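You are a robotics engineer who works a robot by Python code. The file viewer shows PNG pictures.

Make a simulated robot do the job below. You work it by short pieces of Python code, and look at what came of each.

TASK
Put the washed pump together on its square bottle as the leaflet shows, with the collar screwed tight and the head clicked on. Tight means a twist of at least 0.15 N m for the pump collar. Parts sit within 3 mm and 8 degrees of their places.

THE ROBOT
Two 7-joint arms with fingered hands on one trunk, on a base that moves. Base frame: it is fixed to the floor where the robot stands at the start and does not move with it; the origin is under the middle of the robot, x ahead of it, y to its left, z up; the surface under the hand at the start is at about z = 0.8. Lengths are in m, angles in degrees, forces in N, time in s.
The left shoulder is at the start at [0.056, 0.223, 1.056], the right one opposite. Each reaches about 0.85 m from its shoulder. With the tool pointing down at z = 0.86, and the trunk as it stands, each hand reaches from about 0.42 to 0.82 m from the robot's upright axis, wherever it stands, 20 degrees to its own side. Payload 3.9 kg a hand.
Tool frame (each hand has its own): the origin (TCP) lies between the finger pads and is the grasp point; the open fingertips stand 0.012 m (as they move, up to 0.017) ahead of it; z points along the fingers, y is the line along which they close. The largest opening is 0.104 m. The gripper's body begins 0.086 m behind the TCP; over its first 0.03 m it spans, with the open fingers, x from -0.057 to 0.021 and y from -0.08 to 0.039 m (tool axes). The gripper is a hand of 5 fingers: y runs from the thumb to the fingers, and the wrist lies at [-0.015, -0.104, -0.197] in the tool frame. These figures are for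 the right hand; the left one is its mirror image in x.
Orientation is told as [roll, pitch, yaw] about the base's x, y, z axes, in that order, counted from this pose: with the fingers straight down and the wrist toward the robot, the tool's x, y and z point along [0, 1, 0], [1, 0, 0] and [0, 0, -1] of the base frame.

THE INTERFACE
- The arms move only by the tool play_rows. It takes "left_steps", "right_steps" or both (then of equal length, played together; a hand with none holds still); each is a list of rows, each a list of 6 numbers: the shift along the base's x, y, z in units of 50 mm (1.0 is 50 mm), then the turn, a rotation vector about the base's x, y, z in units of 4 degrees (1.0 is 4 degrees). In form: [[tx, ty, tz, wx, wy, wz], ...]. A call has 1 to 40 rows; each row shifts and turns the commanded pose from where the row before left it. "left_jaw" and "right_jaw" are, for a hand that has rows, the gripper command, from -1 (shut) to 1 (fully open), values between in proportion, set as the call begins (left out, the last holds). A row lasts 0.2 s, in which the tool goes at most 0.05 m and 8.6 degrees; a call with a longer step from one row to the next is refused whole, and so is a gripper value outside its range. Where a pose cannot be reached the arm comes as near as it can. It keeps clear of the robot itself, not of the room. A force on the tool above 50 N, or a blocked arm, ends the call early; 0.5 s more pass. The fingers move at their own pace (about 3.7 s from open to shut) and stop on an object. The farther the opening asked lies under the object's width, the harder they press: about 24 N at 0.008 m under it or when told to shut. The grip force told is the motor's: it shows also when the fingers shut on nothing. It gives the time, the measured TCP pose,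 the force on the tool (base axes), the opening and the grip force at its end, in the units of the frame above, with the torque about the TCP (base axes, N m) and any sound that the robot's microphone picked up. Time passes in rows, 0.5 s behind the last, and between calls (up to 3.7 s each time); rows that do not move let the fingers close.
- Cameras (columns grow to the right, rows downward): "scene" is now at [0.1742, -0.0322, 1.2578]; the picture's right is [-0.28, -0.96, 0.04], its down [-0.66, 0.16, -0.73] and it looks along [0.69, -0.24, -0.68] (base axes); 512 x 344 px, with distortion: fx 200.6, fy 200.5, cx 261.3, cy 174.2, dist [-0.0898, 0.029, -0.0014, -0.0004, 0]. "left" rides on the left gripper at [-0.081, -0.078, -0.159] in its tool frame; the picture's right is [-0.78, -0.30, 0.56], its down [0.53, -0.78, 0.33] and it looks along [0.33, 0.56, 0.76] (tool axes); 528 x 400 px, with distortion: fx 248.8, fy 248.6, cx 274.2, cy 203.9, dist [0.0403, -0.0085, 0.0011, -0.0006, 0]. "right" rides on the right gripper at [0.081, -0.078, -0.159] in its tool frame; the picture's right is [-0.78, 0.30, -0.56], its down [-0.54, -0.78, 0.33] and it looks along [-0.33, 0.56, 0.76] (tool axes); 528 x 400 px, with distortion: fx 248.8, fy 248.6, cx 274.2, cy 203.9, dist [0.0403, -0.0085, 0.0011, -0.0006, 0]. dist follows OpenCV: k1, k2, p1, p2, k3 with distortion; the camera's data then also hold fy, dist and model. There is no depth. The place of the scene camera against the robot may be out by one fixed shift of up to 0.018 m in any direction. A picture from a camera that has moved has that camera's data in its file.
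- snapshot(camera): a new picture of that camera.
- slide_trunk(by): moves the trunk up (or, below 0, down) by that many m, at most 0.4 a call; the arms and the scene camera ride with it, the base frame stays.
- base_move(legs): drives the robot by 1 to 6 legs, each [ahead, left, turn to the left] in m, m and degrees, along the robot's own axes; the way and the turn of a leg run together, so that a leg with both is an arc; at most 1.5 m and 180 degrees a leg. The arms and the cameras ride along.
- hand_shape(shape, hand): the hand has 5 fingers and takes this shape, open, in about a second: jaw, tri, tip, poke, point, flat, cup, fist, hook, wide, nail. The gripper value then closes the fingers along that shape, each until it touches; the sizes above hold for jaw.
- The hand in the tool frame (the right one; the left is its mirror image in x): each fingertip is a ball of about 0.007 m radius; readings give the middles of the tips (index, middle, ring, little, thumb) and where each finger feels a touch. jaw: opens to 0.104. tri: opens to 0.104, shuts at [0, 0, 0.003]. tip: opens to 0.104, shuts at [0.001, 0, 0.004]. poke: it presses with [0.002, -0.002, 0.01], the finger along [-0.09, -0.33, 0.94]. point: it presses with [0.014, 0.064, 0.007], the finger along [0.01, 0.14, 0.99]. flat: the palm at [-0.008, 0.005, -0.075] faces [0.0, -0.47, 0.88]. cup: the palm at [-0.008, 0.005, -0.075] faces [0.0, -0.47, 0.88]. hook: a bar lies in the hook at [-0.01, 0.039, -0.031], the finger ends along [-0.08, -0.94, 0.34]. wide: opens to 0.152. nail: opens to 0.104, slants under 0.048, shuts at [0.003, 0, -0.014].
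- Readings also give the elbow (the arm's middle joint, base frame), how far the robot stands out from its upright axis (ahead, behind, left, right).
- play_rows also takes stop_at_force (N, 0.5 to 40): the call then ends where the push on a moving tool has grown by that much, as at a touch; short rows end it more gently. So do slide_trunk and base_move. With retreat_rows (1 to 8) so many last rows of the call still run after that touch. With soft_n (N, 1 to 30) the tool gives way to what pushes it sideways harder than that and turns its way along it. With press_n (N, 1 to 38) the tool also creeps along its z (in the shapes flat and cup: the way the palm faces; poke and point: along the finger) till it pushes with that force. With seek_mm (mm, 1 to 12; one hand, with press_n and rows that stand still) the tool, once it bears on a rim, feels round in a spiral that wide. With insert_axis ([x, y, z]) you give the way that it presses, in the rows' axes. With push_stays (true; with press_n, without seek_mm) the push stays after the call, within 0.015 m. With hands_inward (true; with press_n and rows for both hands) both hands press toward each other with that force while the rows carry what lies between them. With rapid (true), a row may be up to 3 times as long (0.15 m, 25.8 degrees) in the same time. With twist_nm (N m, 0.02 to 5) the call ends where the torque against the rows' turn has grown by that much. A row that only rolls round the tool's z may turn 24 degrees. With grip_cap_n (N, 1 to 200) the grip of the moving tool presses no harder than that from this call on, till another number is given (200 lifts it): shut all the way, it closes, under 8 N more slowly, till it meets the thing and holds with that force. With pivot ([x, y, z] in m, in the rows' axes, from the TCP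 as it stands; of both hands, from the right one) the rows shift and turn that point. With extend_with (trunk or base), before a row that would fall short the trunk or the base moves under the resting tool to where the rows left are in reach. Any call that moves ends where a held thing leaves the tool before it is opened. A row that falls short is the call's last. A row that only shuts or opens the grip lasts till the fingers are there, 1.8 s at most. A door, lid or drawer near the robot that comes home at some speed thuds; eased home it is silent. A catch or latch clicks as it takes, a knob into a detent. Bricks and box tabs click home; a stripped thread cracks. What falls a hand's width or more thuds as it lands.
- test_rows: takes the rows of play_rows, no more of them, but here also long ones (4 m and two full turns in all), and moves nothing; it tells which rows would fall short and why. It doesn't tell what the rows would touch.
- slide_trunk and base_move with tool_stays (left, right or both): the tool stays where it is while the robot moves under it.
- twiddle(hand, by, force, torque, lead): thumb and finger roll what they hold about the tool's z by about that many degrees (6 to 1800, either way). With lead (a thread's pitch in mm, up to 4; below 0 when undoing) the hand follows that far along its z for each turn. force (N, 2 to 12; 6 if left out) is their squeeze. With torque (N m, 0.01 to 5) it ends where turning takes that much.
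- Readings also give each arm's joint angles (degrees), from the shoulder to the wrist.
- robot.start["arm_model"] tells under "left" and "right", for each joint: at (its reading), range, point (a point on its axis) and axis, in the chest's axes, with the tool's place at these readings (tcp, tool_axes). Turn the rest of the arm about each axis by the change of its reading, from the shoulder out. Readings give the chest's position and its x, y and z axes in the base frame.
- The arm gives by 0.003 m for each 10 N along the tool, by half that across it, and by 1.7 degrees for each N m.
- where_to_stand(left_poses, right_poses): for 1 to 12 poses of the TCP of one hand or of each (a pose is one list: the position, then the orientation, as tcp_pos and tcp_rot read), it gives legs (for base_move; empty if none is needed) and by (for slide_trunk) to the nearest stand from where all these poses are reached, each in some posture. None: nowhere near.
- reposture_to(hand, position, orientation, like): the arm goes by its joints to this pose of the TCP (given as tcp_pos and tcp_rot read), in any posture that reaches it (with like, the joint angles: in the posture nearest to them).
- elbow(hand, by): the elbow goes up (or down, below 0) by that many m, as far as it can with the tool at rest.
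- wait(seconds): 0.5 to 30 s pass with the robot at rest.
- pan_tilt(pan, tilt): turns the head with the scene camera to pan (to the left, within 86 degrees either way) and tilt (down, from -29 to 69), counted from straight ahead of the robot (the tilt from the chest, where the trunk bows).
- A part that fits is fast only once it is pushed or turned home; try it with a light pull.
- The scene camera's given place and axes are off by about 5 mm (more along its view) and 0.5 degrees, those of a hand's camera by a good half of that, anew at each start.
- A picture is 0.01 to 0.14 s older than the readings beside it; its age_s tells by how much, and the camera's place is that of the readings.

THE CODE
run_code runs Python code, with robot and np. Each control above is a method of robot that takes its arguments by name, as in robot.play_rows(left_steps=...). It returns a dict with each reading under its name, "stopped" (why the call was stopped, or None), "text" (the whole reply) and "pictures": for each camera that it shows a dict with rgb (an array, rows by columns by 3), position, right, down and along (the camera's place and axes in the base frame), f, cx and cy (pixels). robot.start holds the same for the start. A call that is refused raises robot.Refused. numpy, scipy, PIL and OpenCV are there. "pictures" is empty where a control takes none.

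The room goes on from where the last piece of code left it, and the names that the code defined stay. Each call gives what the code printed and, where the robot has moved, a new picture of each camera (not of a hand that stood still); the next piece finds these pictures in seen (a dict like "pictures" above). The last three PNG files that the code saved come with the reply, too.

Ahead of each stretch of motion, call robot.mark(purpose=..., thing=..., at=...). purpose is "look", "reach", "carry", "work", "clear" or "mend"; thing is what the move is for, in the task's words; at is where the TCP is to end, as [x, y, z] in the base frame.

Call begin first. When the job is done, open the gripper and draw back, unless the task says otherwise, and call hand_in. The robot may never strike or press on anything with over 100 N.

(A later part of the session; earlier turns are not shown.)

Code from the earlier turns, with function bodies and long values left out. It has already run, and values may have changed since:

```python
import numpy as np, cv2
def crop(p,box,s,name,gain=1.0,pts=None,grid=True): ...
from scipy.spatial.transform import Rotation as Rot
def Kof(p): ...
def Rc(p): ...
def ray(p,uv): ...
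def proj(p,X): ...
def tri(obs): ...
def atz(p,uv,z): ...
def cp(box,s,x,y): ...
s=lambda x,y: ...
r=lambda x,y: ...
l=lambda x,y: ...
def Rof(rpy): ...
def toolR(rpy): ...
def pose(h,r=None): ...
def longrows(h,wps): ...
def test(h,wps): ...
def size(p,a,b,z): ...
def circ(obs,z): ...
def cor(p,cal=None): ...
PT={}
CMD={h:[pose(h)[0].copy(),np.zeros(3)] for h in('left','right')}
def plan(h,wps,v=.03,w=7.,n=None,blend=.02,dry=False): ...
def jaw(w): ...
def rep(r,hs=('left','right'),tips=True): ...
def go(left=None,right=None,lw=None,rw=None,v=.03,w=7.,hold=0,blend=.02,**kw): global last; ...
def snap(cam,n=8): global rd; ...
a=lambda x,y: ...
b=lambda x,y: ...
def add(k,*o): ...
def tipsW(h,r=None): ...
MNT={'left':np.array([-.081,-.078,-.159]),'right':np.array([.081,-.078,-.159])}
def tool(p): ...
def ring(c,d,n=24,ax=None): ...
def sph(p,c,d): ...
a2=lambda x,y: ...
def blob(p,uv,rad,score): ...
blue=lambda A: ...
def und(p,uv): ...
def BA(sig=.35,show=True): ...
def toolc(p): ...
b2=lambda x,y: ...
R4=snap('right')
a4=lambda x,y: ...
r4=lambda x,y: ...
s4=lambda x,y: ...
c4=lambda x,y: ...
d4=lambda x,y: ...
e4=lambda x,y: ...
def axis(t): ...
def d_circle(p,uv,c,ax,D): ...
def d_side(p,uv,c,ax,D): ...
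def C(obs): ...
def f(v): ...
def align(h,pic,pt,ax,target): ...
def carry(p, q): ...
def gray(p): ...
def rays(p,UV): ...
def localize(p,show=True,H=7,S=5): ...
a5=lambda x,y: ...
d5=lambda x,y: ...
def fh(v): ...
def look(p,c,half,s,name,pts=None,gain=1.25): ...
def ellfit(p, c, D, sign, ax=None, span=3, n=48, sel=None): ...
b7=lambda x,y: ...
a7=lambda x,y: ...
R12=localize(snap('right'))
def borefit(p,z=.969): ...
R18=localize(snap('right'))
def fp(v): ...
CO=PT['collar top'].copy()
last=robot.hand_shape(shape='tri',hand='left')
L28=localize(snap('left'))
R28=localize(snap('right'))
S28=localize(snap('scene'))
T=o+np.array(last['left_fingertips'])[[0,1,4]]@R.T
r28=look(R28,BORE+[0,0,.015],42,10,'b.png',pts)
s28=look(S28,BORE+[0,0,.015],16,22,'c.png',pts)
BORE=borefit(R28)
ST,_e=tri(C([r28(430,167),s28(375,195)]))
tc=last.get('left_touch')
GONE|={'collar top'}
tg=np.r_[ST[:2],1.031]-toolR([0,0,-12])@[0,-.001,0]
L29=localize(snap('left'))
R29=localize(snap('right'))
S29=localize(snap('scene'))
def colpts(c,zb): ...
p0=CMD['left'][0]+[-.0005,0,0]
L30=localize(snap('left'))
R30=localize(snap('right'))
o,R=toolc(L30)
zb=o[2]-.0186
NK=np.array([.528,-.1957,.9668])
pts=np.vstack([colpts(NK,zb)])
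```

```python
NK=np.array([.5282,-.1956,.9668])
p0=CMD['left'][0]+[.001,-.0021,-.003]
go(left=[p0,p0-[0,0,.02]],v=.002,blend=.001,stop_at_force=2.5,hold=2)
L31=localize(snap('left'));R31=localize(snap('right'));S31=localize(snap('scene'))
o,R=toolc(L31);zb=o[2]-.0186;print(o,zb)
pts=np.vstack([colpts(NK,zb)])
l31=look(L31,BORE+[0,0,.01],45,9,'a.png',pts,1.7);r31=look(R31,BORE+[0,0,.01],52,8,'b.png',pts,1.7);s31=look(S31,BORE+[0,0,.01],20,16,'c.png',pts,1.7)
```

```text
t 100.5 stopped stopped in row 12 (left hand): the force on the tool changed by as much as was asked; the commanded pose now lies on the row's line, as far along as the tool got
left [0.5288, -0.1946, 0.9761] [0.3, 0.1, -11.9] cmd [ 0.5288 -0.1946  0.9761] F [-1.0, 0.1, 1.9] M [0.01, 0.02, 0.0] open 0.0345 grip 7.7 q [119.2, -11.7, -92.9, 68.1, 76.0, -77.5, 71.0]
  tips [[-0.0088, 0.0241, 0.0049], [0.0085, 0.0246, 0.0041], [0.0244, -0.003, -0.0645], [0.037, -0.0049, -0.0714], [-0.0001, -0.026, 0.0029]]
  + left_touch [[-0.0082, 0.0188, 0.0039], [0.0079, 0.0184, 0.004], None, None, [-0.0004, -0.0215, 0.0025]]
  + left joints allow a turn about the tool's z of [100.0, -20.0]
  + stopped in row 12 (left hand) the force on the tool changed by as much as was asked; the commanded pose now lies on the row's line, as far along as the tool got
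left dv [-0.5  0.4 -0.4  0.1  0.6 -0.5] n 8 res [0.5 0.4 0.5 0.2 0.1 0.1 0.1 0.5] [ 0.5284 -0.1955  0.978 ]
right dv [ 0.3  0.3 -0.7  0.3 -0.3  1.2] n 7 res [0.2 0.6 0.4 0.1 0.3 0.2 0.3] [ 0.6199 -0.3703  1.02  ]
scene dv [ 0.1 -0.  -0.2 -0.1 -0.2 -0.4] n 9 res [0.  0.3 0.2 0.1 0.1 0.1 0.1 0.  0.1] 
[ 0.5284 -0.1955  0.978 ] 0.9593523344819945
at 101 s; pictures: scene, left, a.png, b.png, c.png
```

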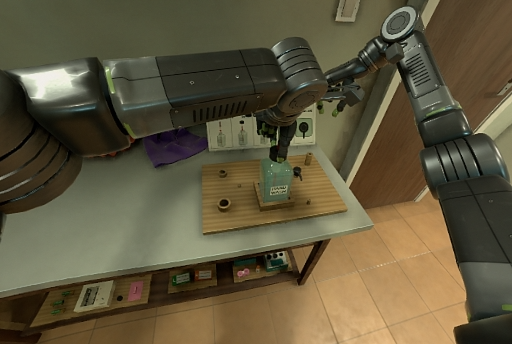

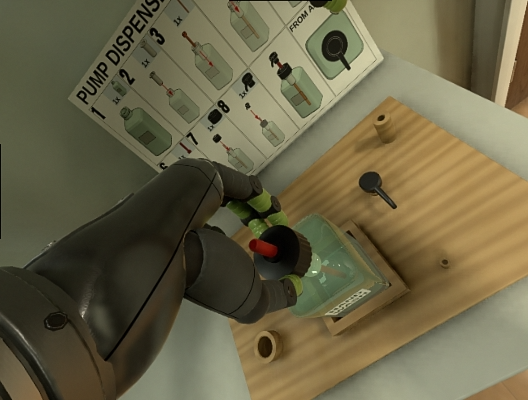

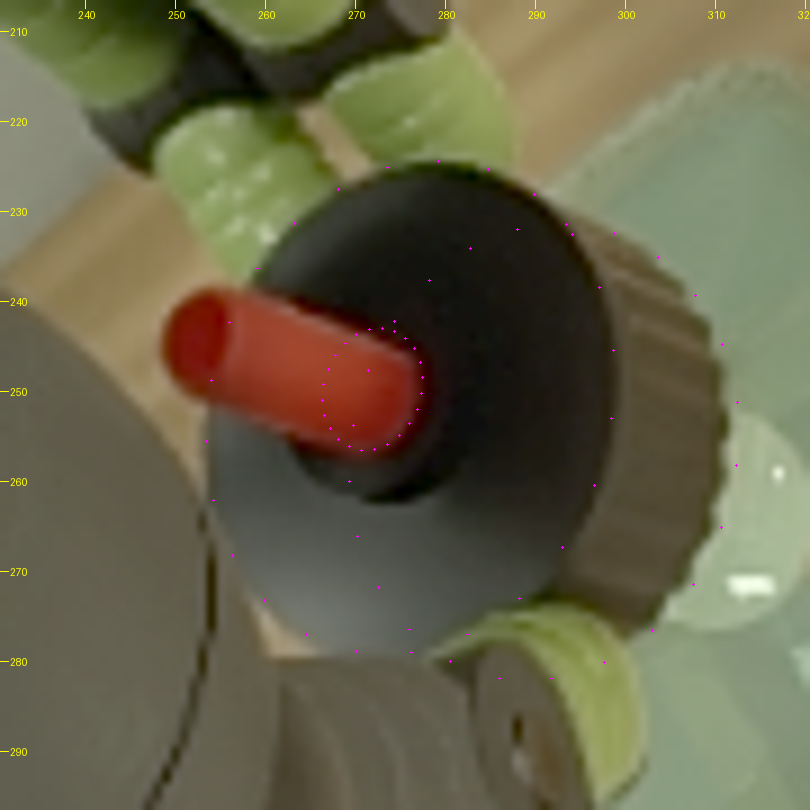

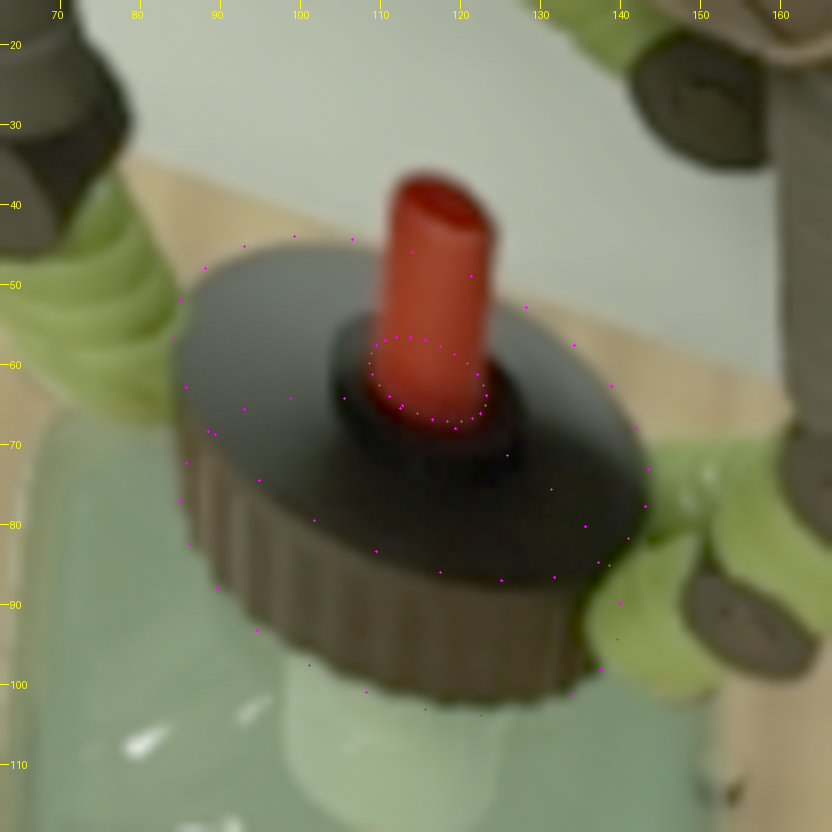

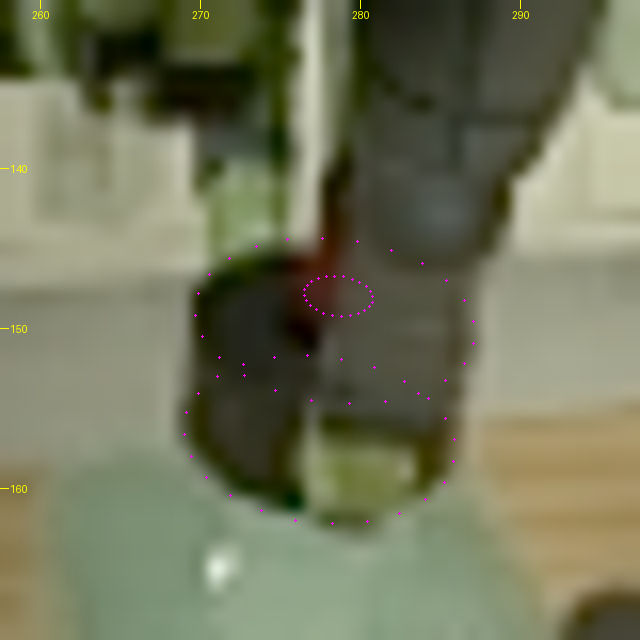

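```python
def turnrows(deg,step=12,dz=0.):
    n=int(np.ceil(abs(deg)/step))+1;k=np.arange(n);sp=np.minimum(1,np.minimum(k+1,n-k)/2);sp=sp/sp.sum()
    return [[0,0,float(dz*x/.05),0,0,float(deg*x/4)] for x in sp]
rows=turnrows(-88,8.3)
t=robot.test_rows(left_steps=rows)['text'];print(t)
if 'every row' in t:
    robot.mark(purpose='work',thing='pump collar',at=[.528,-.1956,.976])
    R=toolR(CMD['left'][1])
    last=robot.play_rows(left_steps=rows+[[0]*6]*2,press_n=2.5,twist_nm=.2,grip_cap_n=12,pivot=[float(x) for x in R@[0,-.0008,0]])
    rep(last,['left']);CMD['left']=list(pose('left'))
    L32=localize(snap('left'));R32=localize(snap('right'));S32=localize(snap('scene'))
    o,R=toolc(L32);print(o)
    pts=np.vstack([colpts(NK,zb)])
    l32=look(L32,BORE+[0,0,.01],45,9,'a.png',pts,1.7);r32=look(R32,BORE+[0,0,.01],52,8,'b.png',pts,1.7);s32=look(S32,BORE+[0,0,.01],20,16,'c.png',pts,1.7)
```

```text
every row is in reach
left fingertips at the last pose, as now bent (base frame): [[0.515, -0.217, 0.974], [0.533, -0.22, 0.974], [0.553, -0.195, 1.043], [0.565, -0.196, 1.049], [0.533, -0.169, 0.975]]
t 103.8 stopped None
left [0.5273, -0.1964, 0.9761] [0.1, -0.1, -99.8] cmd [ 0.5288 -0.1946  0.9761] F [0.6, 1.6, 2.9] M [0.04, -0.05, 0.02] open 0.0336 grip 12.0 q [104.3, -13.5, -68.7, 40.7, 104.2, -80.3, -45.0]
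  tips [[-0.0087, 0.0235, 0.0038], [0.0085, 0.0246, 0.0041], [0.0244, -0.003, -0.0645], [0.037, -0.0049, -0.0714], [-0.0009, -0.0261, 0.0029]]
  + left_mean force [0.43, 1.9, 2.46]
  + left_touch [[-0.0065, 0.0194, 0.004], [0.0081, 0.0191, 0.0042], None, None, [0.0001, -0.0215, 0.0029]]
  + right_mean force [-0.24, 0.17, -0.26]
  + left joints allow a turn about the tool's z of [10.0, -110.0]
left dv [ 0.2 -0.   0.1 -0.  -0.2  0. ] n 1 res [0.] [ 0.5276 -0.1963  0.9771]
right dv [ 0.4  0.6 -1.   0.3 -0.3  0.6] n 7 res [0.2 0.1 0.3 0.1 0.2 0.1 0.2] [ 0.6198 -0.3701  1.0199]
scene dv [ 0.1  0.1 -0.1  0.  -0.  -0. ] n 8 res [0.  0.1 0.1 0.1 0.  0.1 0.  0.1] 
[ 0.5276 -0.1963  0.9771]
at 104 s; pictures: scene, left, a.png, b.png, c.png
```

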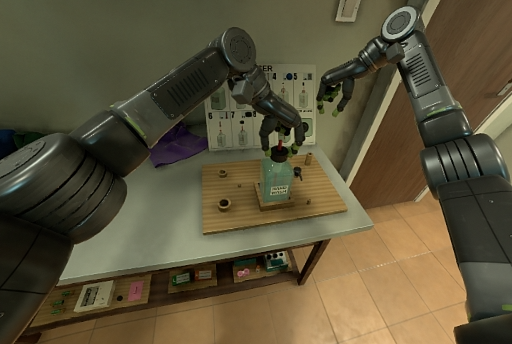

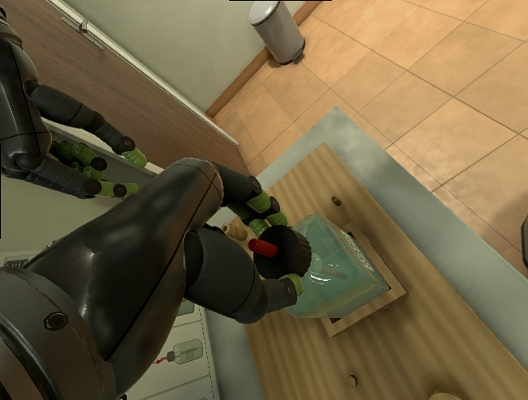

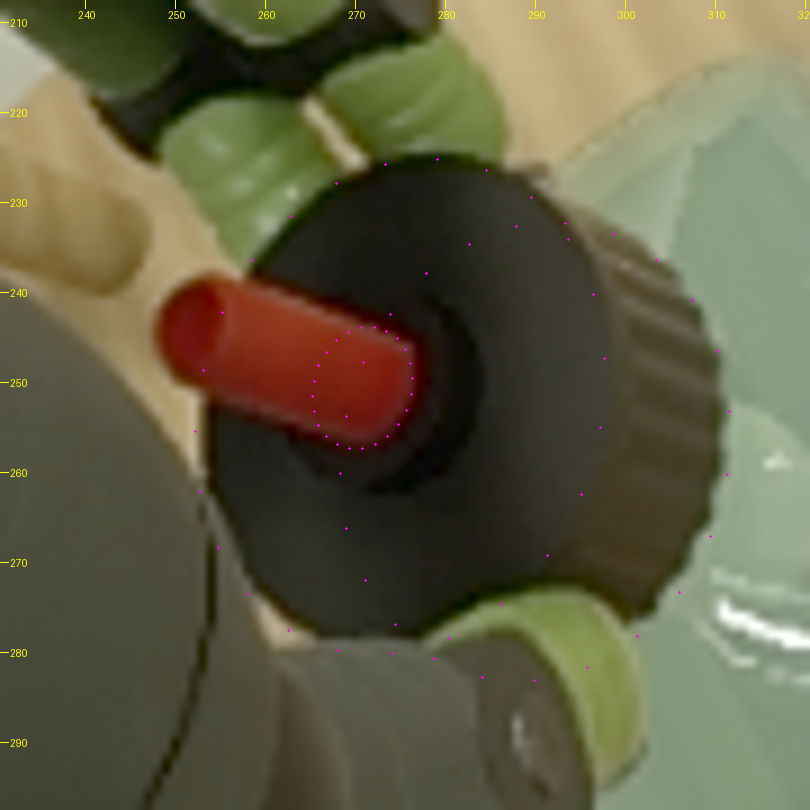

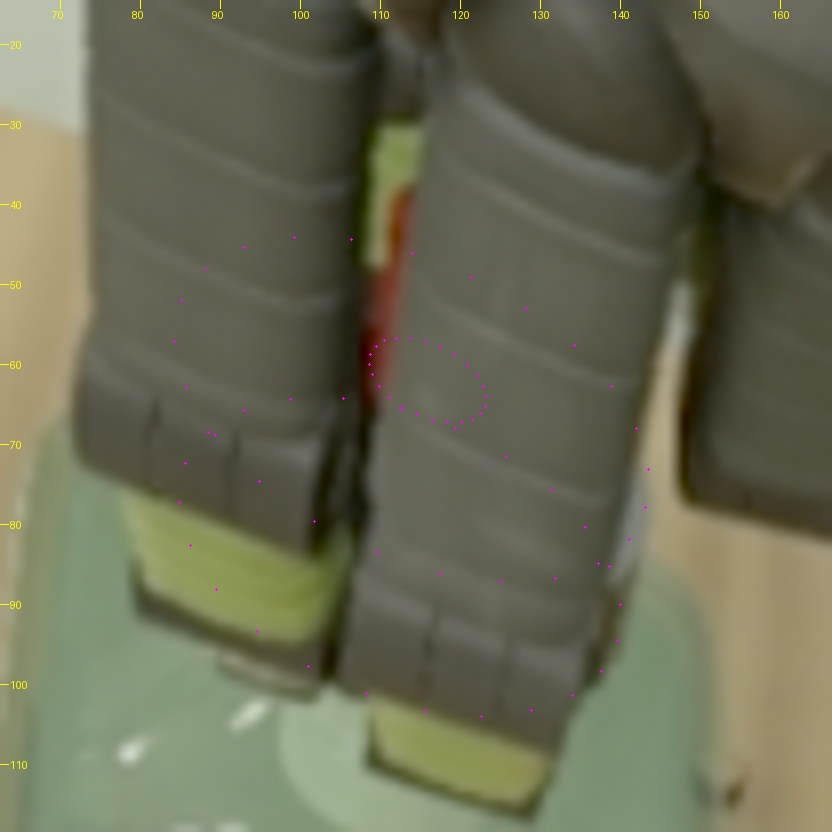

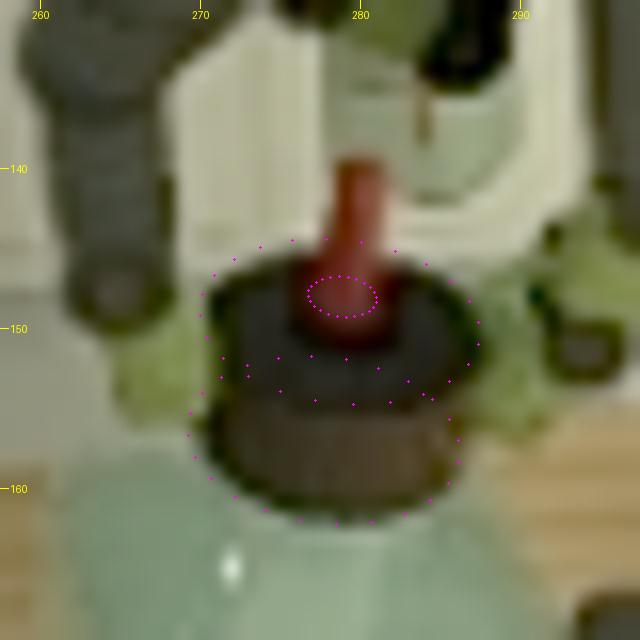

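```python
robot.mark(purpose='clear',thing='pump collar',at=[.60,.03,1.05])
go(left=[],lw=.052,hold=1)
p0,e0=CMD['left']
go(left=[([p0[0],p0[1],1.045],[0,0,-97]),([.60,.03,1.05],[0,0,-75])],blend=.02)
L33=localize(snap('left'));R33=localize(snap('right'));S33=localize(snap('scene'))
pts=np.vstack([colpts(NK,.9585)])
l33=look(L33,BORE+[0,0,.01],40,11,'a.png',pts,1.7);r33=look(R33,BORE+[0,0,.01],48,10,'b.png',pts,1.7)
c=[.528,-.1956,.975]
for y0,y1 in((150,-110),(140,-100),(130,-100),(120,-90)):
    print(y0,y1,test('right',[([.528,-.1956,1.04],[0,0,y0]),(c,[0,0,y0]),(c,[0,0,60]),(c,[0,0,0]),(c,[0,0,-50]),(c,[0,0,y1]),(c,[0,0,0]),(c,[0,0,y0])]).split('\n')[0])
```

```text
t 105.4 stopped None
left [0.5272, -0.1962, 0.9758] [0.1, 0.0, -99.8] cmd [ 0.5273 -0.1964  0.9761] F [-0.5, -0.6, 0.7] M [-0.01, 0.01, -0.01] open 0.0516 grip 0.1 q [104.3, -13.4, -68.8, 40.9, 104.2, -80.3, -44.8]
  tips [[-0.0081, 0.0335, 0.0038], [0.0088, 0.0327, 0.0041], [0.0245, -0.007, -0.0565], [0.0374, -0.0082, -0.0627], [0.0001, -0.0341, 0.0034]]
  + left_mean force [-0.05, 0.61, 0.6]
  + right_mean force [-0.06, 0.09, -0.11]
  + left joints allow a turn about the tool's z of [10.0, -110.0]
t 108.3 stopped None
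left [0.5997, 0.0323, 1.0495] [-0.2, 0.1, -75.0] cmd [0.6  0.03 1.05] F [0.0, 1.1, 0.5] M [-0.02, 0.0, 0.01] open 0.0516 grip 0.1 q [114.9, 19.3, -81.7, 58.8, 116.1, -77.8, -32.1]
  tips [[-0.0081, 0.0335, 0.0038], [0.0088, 0.0327, 0.0041], [0.0247, -0.006, -0.0567], [0.0362, -0.008, -0.0624], [0.0001, -0.0341, 0.0034]]
  + left joints allow a turn about the tool's z of [30.0, -150.0]
left dv [ 0.2 -0.6 -0.1 -0.5 -0.2 -0.2] n 3 res [0.5 0.  0.5] [0.5999 0.0319 1.0494]
right dv [ 0.4  0.3 -0.9  0.9 -0.3  0.8] n 7 res [0.1 0.8 0.4 0.3 0.3 0.1 0.5] [ 0.62   -0.3703  1.0199]
scene dv [ 0.1 -0.  -0.1  0.1  0.  -0.2] n 6 res [1.5 0.1 0.  0.2 0.1 0.1] 
150 -110 every row is in reach
140 -100 every row is in reach
130 -100 every row is in reach
120 -90 every row is in reach
at 108 s; pictures: scene, left, a.png, b.png
```

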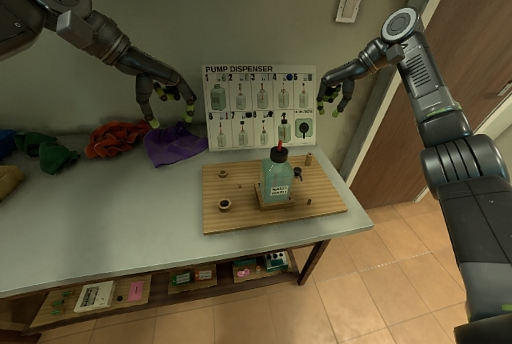

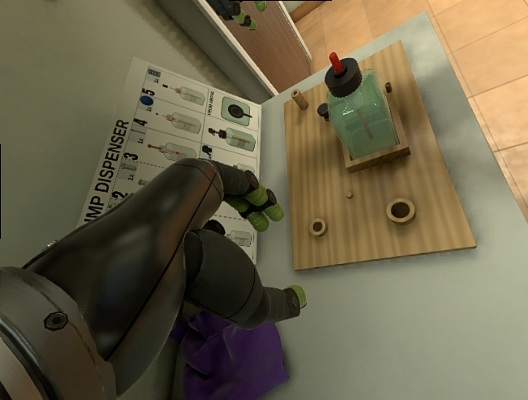

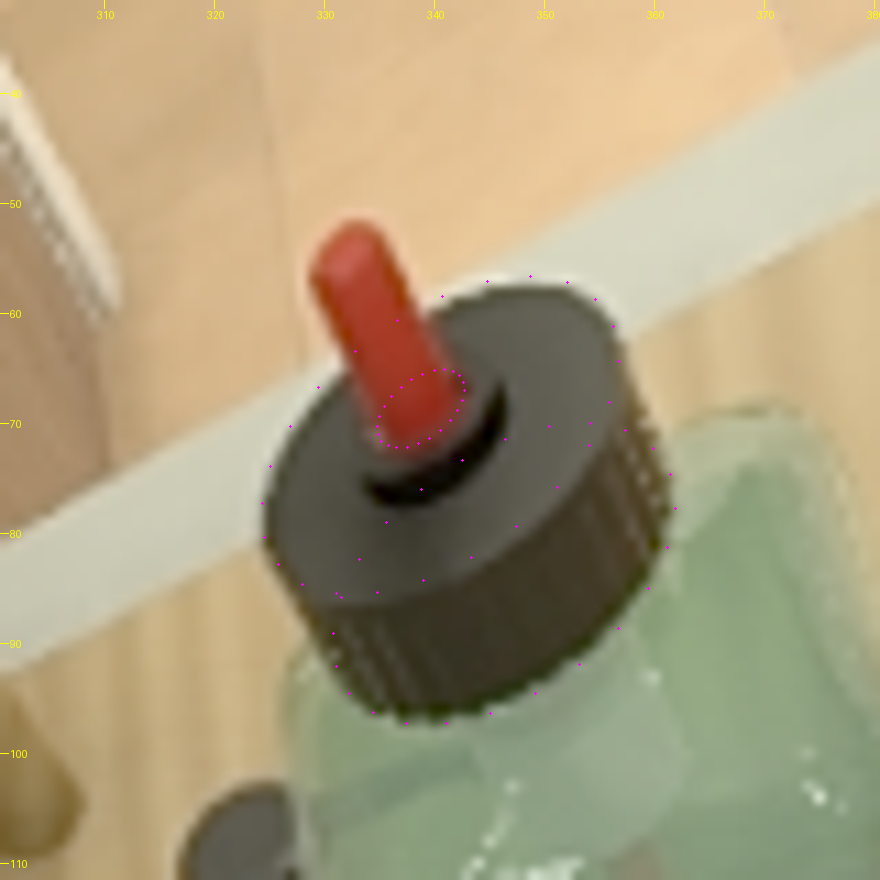

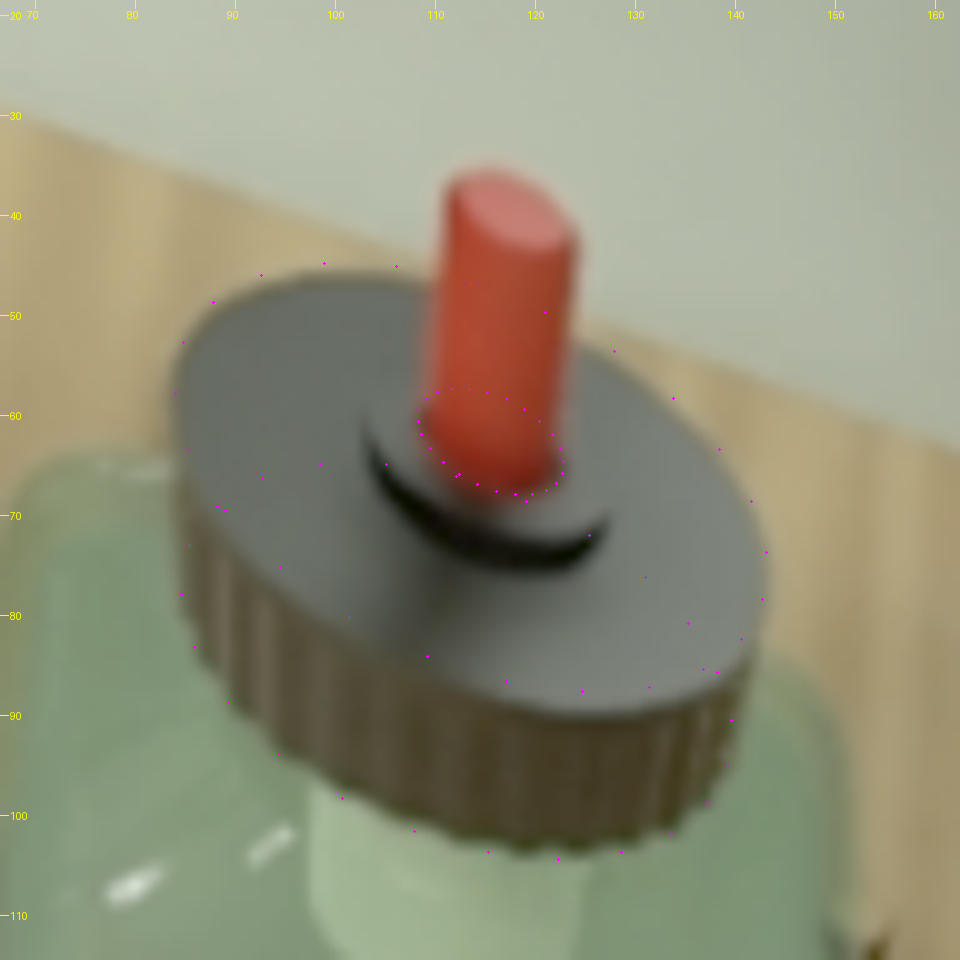

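```python
robot.mark(purpose='reach',thing='pump collar',at=[.528,-.1956,.9735])
last=robot.hand_shape(shape='tri',hand='right')
CMD['right'][0]=np.array([.6199,-.3702,1.0199])
go(right=[([.56,-.26,1.04],[0,0,105]),([*NK[:2],1.035],[0,0,130]),([*NK[:2],.974],[0,0,140])],rw=.054,w=7.5,v=.025,hold=1)
R34=localize(snap('right'));L34=localize(snap('left'));S34=localize(snap('scene'))
o,R=toolc(R34);print(R.T@(np.r_[NK[:2],.9787]-o));T=o+np.array(last['right_fingertips'])[[0,1,4]]@R.T
def colpts(c,zb): return np.vstack([ring([*c[:2],zb],.041),ring([*c[:2],zb+.02],.0415),ring([*c[:2],1.007],.008)])
for p,n,h,sc in((R34,'a.png',50,8),(L34,'b.png',45,9),(S34,'c.png',25,14)): look(p,BORE+[0,0,.01],h,sc,n,np.vstack([sph(p,t,.014) for t in T]+[colpts(NK,.9587)]),1.6)
```

```text
t 112.7 stopped None
right [0.5288, -0.1945, 0.9759] [0.2, -0.3, 139.6] cmd [ 0.5282 -0.1956  0.974 ] F [-0.1, -0.2, -0.3] M [0.01, -0.01, 0.01] open 0.054 grip 0.0 q [107.3, 29.8, -81.2, 57.3, 127.1, -114.7, -98.5]
  tips [[0.0074, 0.0336, 0.0041], [-0.009, 0.0336, 0.0036], [-0.0244, -0.0074, -0.0552], [-0.037, -0.0078, -0.0629], [-0.0006, -0.0351, 0.0028]]
  + right joints allow a turn about the tool's z of [280.0, -50.0]
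Traceback (most recent call last):
  File "code48", line 6, in <module>
    R34=localize(snap('right'));L34=localize(snap('left'));S34=localize(snap('scene'))
  File "code17", line 37, in localize
    so=least_squares(f,np.zeros(6),loss='cauchy',f_scale=1.5); e=f(so.x)[:-6].reshape(-1,2)*.3; p['obs']=[(o[0],o[1]) for o,x in zip(obs,e) if np.linalg.norm(x)<.9]
  File "code17", line 36, in f
    p['dv']=v*1e-3; return np.r_[((proj(cor(p),X)-U)/.3).ravel(),v/np.array([.9]*3+[1.5]*3)]
                                   ~~~~^^^^^^^^^^
  File "code3", line 13, in proj
    X=np.atleast_2d(np.array(X,float)); c=(X-np.array(p['position']))@Rc(p)
                                           ~^~~~~~~~~~~~~~~~~~~~~~~~
ValueError: operands could not be broadcast together with shapes (1,0) (3,)
at 113 s; pictures: scene, right
```

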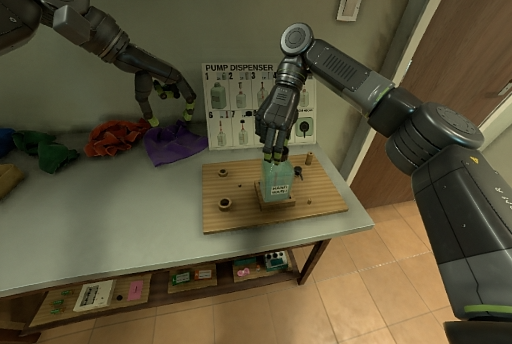

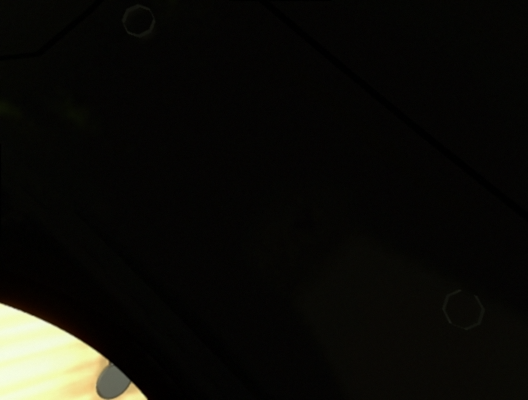

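```python
def fk(h,r):
    m=robot.start['arm_model'][h];P=np.array(m['point']+[m['tcp']]);A=np.array(m['axis']);q=np.array(r[h+'_joint angles'])-m['at']
    for i in range(7):
        Rr=Rot.from_rotvec(A[i]*q[i],degrees=True);P[i+1:]=P[i]+Rr.apply(P[i+1:]-P[i])
        if i<6:A[i+1:]=Rr.apply(A[i+1:])
    Cx=np.array(r['chest axes']);return np.array(r['chest position'])+P@Cx
def camgap(r):
    P=fk('right',r);p,e=pose('right',r);c=p+toolR(e)@MNT['right'];a,b=P[4],P[5];u=(b-a)/np.linalg.norm(b-a);d=c-a;return np.linalg.norm(d-(d@u)*u),d@u,e[2]
print(fk('right',last));print(camgap(last),camgap(R12['rd']),camgap(R18['rd']),camgap(R4['rd']))
R34=snap('right');L34=localize(snap('left'));S34=localize(snap('scene'))
o,R=toolc(R34);print(R.T@(np.r_[NK[:2],.9787]-o));T=o+np.array(last['right_fingertips'])[[0,1,4]]@R.T
def colpts(c,zb): return np.vstack([ring([*c[:2],zb],.041),ring([*c[:2],zb+.02],.0415),ring([*c[:2],1.007],.008)])
for p,n,h,sc in((L34,'b.png',45,9),(S34,'c.png',25,14)): look(p,BORE+[0,0,.01],h,sc,n,np.vstack([sph(p,t,.014) for t in T]+[colpts(NK,.9587)]),1.6)
crop(S34,(250,10,420,140),6,'a.png',1.5,pts=proj(cor(S34),R34['position']))
```

```text
[[ 0.058  -0.1521  1.0564]
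 [ 0.058  -0.2217  1.0564]
 [ 0.1424 -0.2705  1.0683]
 [ 0.3488 -0.3673  1.1005]
 [ 0.4411 -0.341   1.1243]
 [ 0.617  -0.2478  1.1756]
 [ 0.5916 -0.2264  1.1318]
 [ 0.5268 -0.1918  0.9787]]
(np.float64(0.020888659462115457), np.float64(0.09989268589896695), np.float64(139.6)) (np.float64(0.10512557913197447), np.float64(0.19822404710530095), np.float64(50.0)) (np.float64(0.07211178982035642), np.float64(0.1309445568583327), np.float64(55.0)) (np.float64(0.08250063989733801), np.float64(0.1380519939333285), np.float64(49.9))
left dv [ 0.4  0.1 -0.6  0.8 -0.4  0.4] n 4 res [0.8 1.2 0.7 0.1] [0.5988 0.0321 1.0498]
scene dv [-0.1  0.  -0.1  0.1  0.2 -0.1] n 3 res [0.1 0.1 0.1] 
[ 0.0017 -0.0006 -0.0035]
at 113 s; pictures: b.png, c.png, a.png
```

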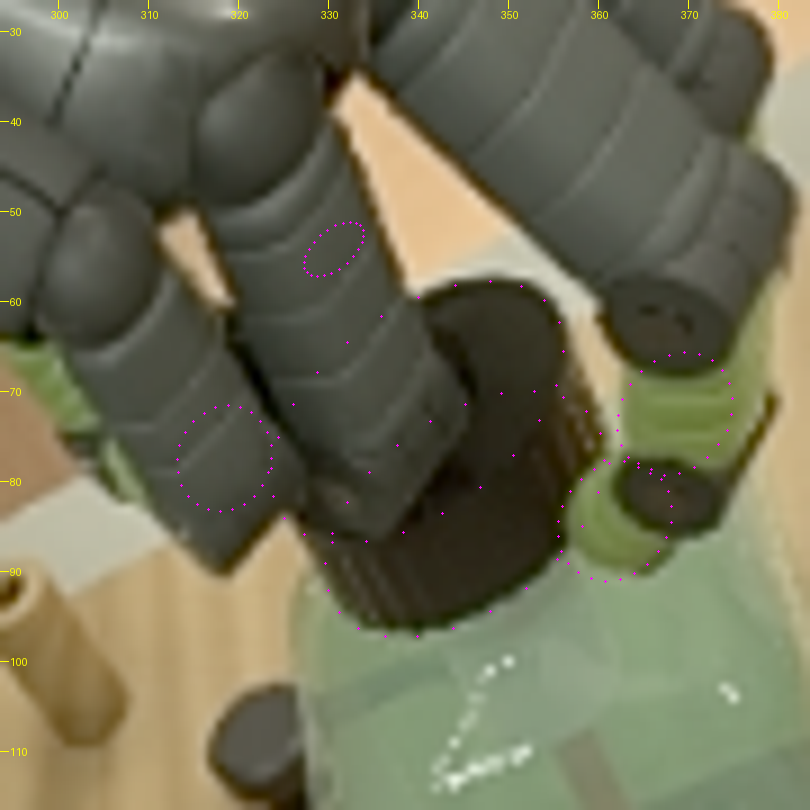

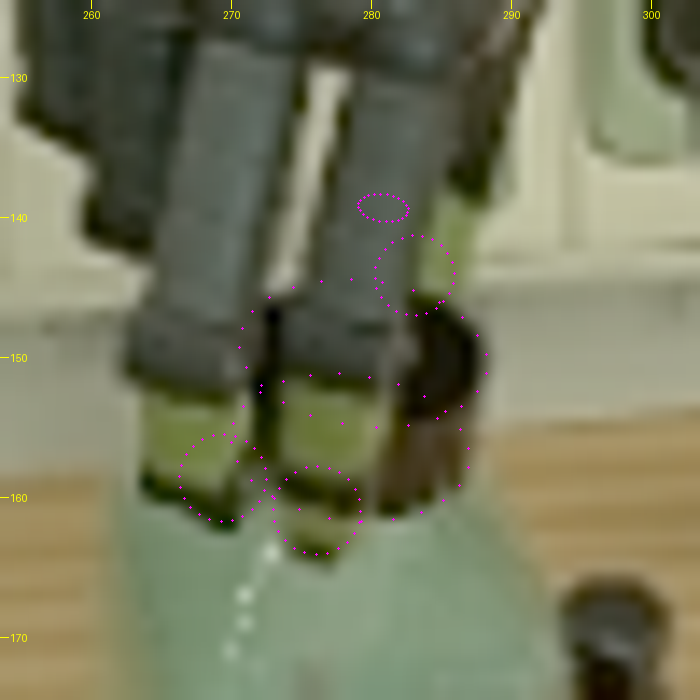

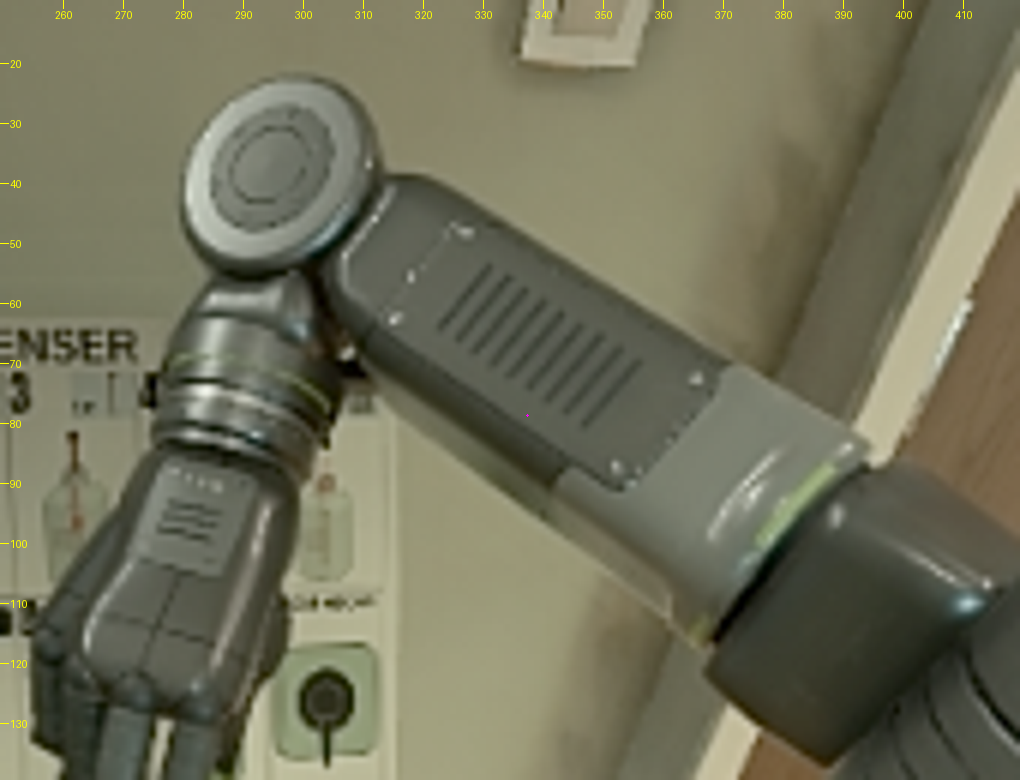

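```python
robot.mark(purpose='work',thing='pump collar',at=[.528,-.1956,.971])
go(right=[CMD['right'][0]+R@[.0015,0,.001]],rw=0,hold=4,grip_cap_n=9)
def stroke(deg,step=12,tw=.12,press=2,**kw):
    global last
    ft=np.array(last['right_fingertips']);R=toolR(pose('right')[1])
    pv=R@[0,-.0006,0]
    last=robot.play_rows(right_steps=turnrows(deg,step)+[[0]*6]*2,press_n=press,twist_nm=tw,pivot=[float(pv[0]),float(pv[1]),0.],**kw)
    CMD['right']=list(pose('right'));rep(last,['right'])
tc=last.get('right_touch');assert tc and tc[0] and tc[1] and tc[4]
stroke(-228)
R35=snap('right');L35=localize(snap('left'));S35=localize(snap('scene'))
print(tool(R35)[0])
for p,n,h,sc in((R35,'a.png',50,8),(L35,'b.png',45,9),(S35,'c.png',25,14)): look(p,BORE+[0,0,.01],h,sc,n,colpts(NK,.9587),1.6)
```

```text
t 114.1 stopped None
right [0.5275, -0.1941, 0.9727] [0.2, -0.4, 140.2] cmd [ 0.5272 -0.1967  0.973 ] F [-0.4, -0.3, -0.6] M [0.0, 0.03, 0.0] open 0.0365 grip 8.6 q [107.0, 29.9, -81.1, 57.4, 126.9, -114.9, -98.9]
  tips [[0.0091, 0.0239, 0.0043], [-0.009, 0.0237, 0.0038], [-0.0249, -0.0065, -0.0583], [-0.0362, -0.0077, -0.0659], [0.0005, -0.0259, 0.0029]]
  + left_mean force [-0.05, 0.06, 0.13]
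  + right_mean force [-0.35, 0.08, 0.08]
  + right_touch [[0.0062, 0.0189, 0.0047], [-0.0067, 0.0187, 0.0043], None, None, [0.0001, -0.0202, 0.0023]]
  + right joints allow a turn about the tool's z of [280.0, -50.0]
t 118.7 stopped None
right [0.5286, -0.1963, 0.9707] [-0.2, -0.3, -88.3] cmd [ 0.5286 -0.1963  0.9707] F [0.3, -1.4, 1.9] M [-0.02, 0.02, 0.02] open 0.0355 grip 9.4 q [125.3, 24.0, -107.3, 87.2, 92.3, -116.5, 142.5]
  tips [[0.009, 0.0236, 0.0038], [-0.009, 0.0237, 0.0038], [-0.0252, -0.0052, -0.065], [-0.0373, -0.0046, -0.0706], [0.0012, -0.0259, 0.0035]]
  + left_mean force [0.3, 0.13, 0.27]
  + right_mean force [0.93, -0.86, 1.81]
  + right_touch [[0.0065, 0.019, 0.0048], [-0.0076, 0.0193, 0.0025], None, None, [0.0012, -0.0207, 0.003]]
  + right joints allow a turn about the tool's z of [60.0, -280.0]
left dv [ 1.1  0.1 -0.7  0.  -0.3  0.9] n 5 res [0.4 1.3 2.  0.4 0. ] [0.5994 0.0322 1.0495]
scene dv [ 0.2  0.1  0.   0.1 -0.   0. ] n 5 res [0.2 0.1 0.1 0.2 0.2] 
[ 0.5288 -0.1957  0.9703]
at 119 s; pictures: scene, right, a.png, b.png, c.png
```

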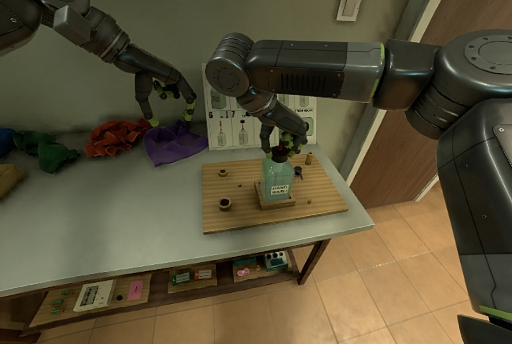

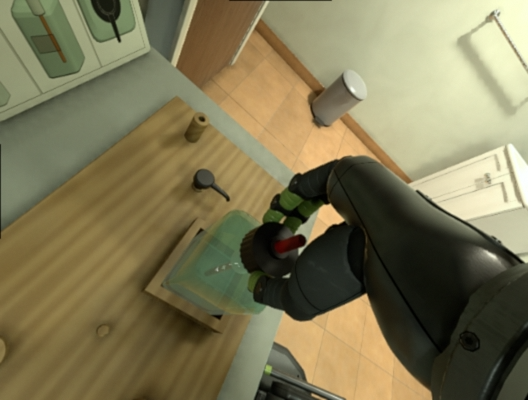

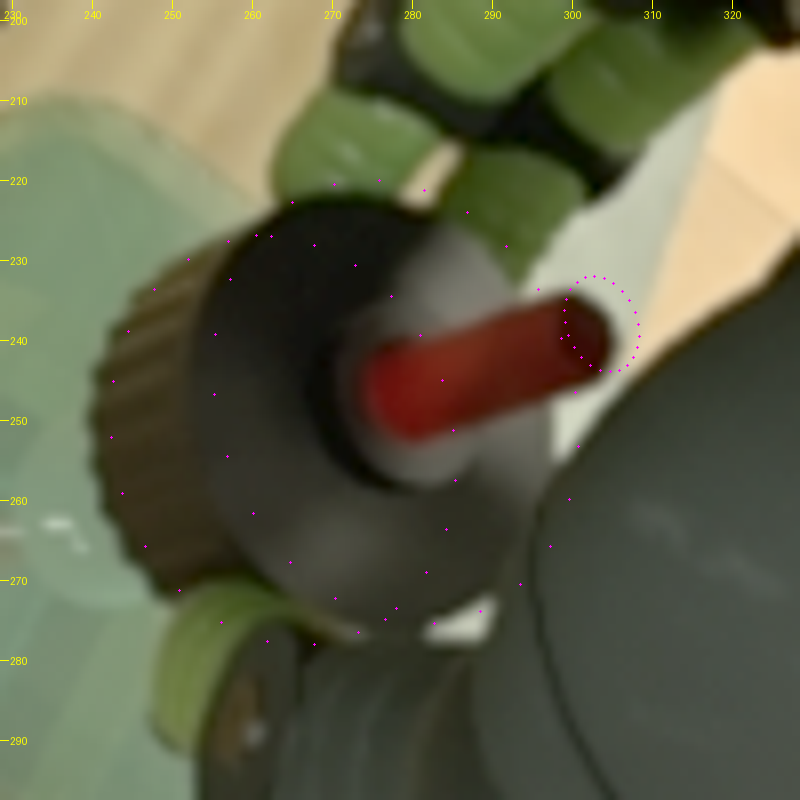

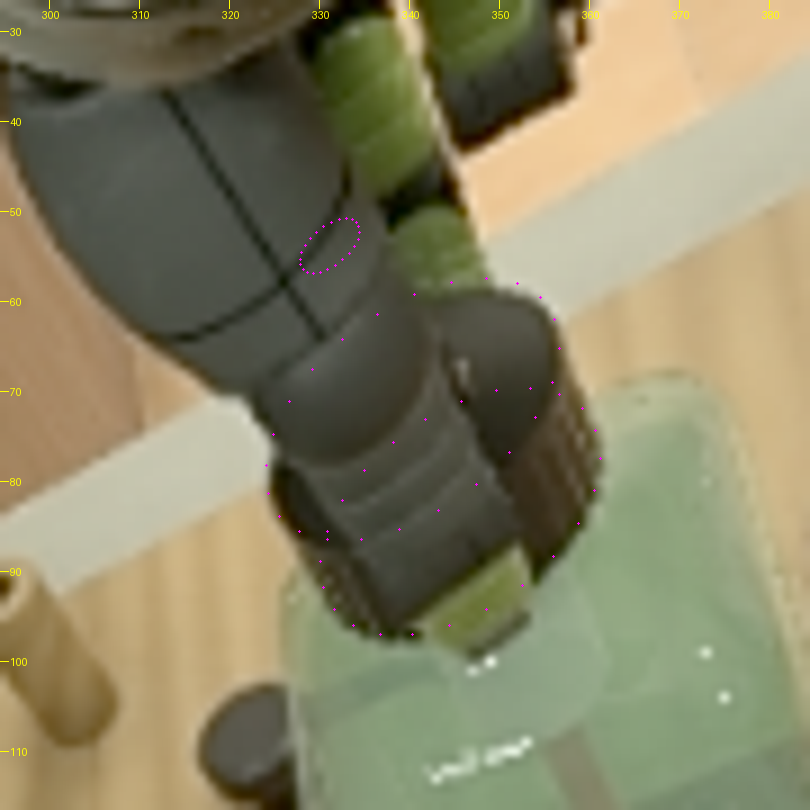

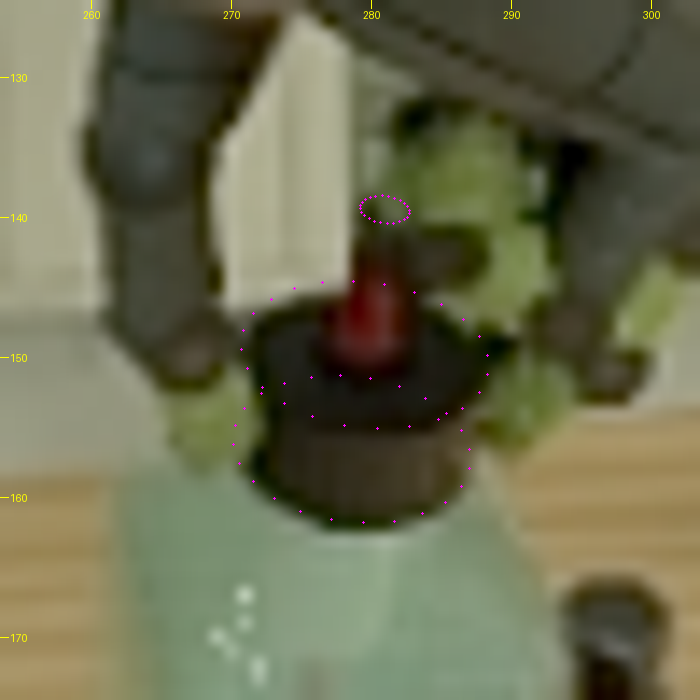

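```python
def rewind(to=85):
    global last
    d=to-CMD['right'][1][2];rows=turnrows(d,20)
    last=robot.play_rows(right_steps=[[0]*6]*1+rows,right_jaw=jaw(.05))
    CMD['right'][1]=np.array([0,0,to]);rep(last,['right'],False);print('camgap',camgap(last))
print(camgap(last))
go(right=[],rw=.05,hold=1)
d=85-CMD['right'][1][2]
last=robot.play_rows(right_steps=turnrows(d,20));CMD['right'][1]=np.array([0,0,85.]);rep(last,['right'],False);print('camgap',camgap(last))
R36=snap('right');L36=localize(snap('left'));S36=localize(snap('scene'))
o,R=tool(R36);print(o,R.T@(np.r_[NK[:2],.9767]-o))
for p,n,h,sc in((R36,'a.png',50,8),(L36,'b.png',45,9)): look(p,BORE+[0,0,.01],h,sc,n,colpts(NK,.9567),1.6)
```

```text
(np.float64(0.1055292698918321), np.float64(0.23764106220176456), np.float64(-88.3))
t 120.9 stopped None
right [0.5285, -0.1955, 0.9707] [-0.3, -0.3, -88.1] cmd [ 0.5286 -0.1963  0.9707] F [0.1, -0.7, 0.0] M [-0.01, -0.02, -0.01] open 0.0499 grip 0.1 q [125.8, 23.9, -108.9, 87.4, 93.0, -115.1, 142.4]
  tips [[0.0092, 0.0314, 0.004], [-0.009, 0.0321, 0.004], [-0.0249, -0.0068, -0.0546], [-0.0354, -0.0084, -0.0621], [-0.0001, -0.0335, 0.0038]]
  + left_mean force [0.05, -0.05, 0.0]
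  + right_mean force [0.27, -0.08, 0.36]
  + right joints allow a turn about the tool's z of [60.0, -280.0]
t 123.4 stopped None
right [0.528, -0.1959, 0.9705] [-0.1, -0.4, 85.2] cmd [ 0.5286 -0.1963  0.9707] F [0.7, 0.8, -0.4] M [-0.01, 0.02, 0.02] open 0.0501 grip 0.1 q [114.2, 49.4, -93.2, 84.3, 127.6, -74.9, -51.6]
  + right joints allow a turn about the tool's z of [230.0, -110.0]
camgap (np.float64(0.08568589898380885), np.float64(0.146554495253324), np.float64(85.2))
left dv [-0.3 -0.1 -0.1 -0.   0.2 -1. ] n 4 res [0.8 1.4 0.1 0.2] [0.5983 0.032  1.0495]
scene dv [ 0.1  0.1  0.   0.2 -0.1 -0. ] n 4 res [0.2 0.1 0.1 0.1] 
[ 0.5267 -0.1979  0.9709] [-0.0013  0.0024 -0.0058]
at 123 s; pictures: scene, right, a.png, b.png
```

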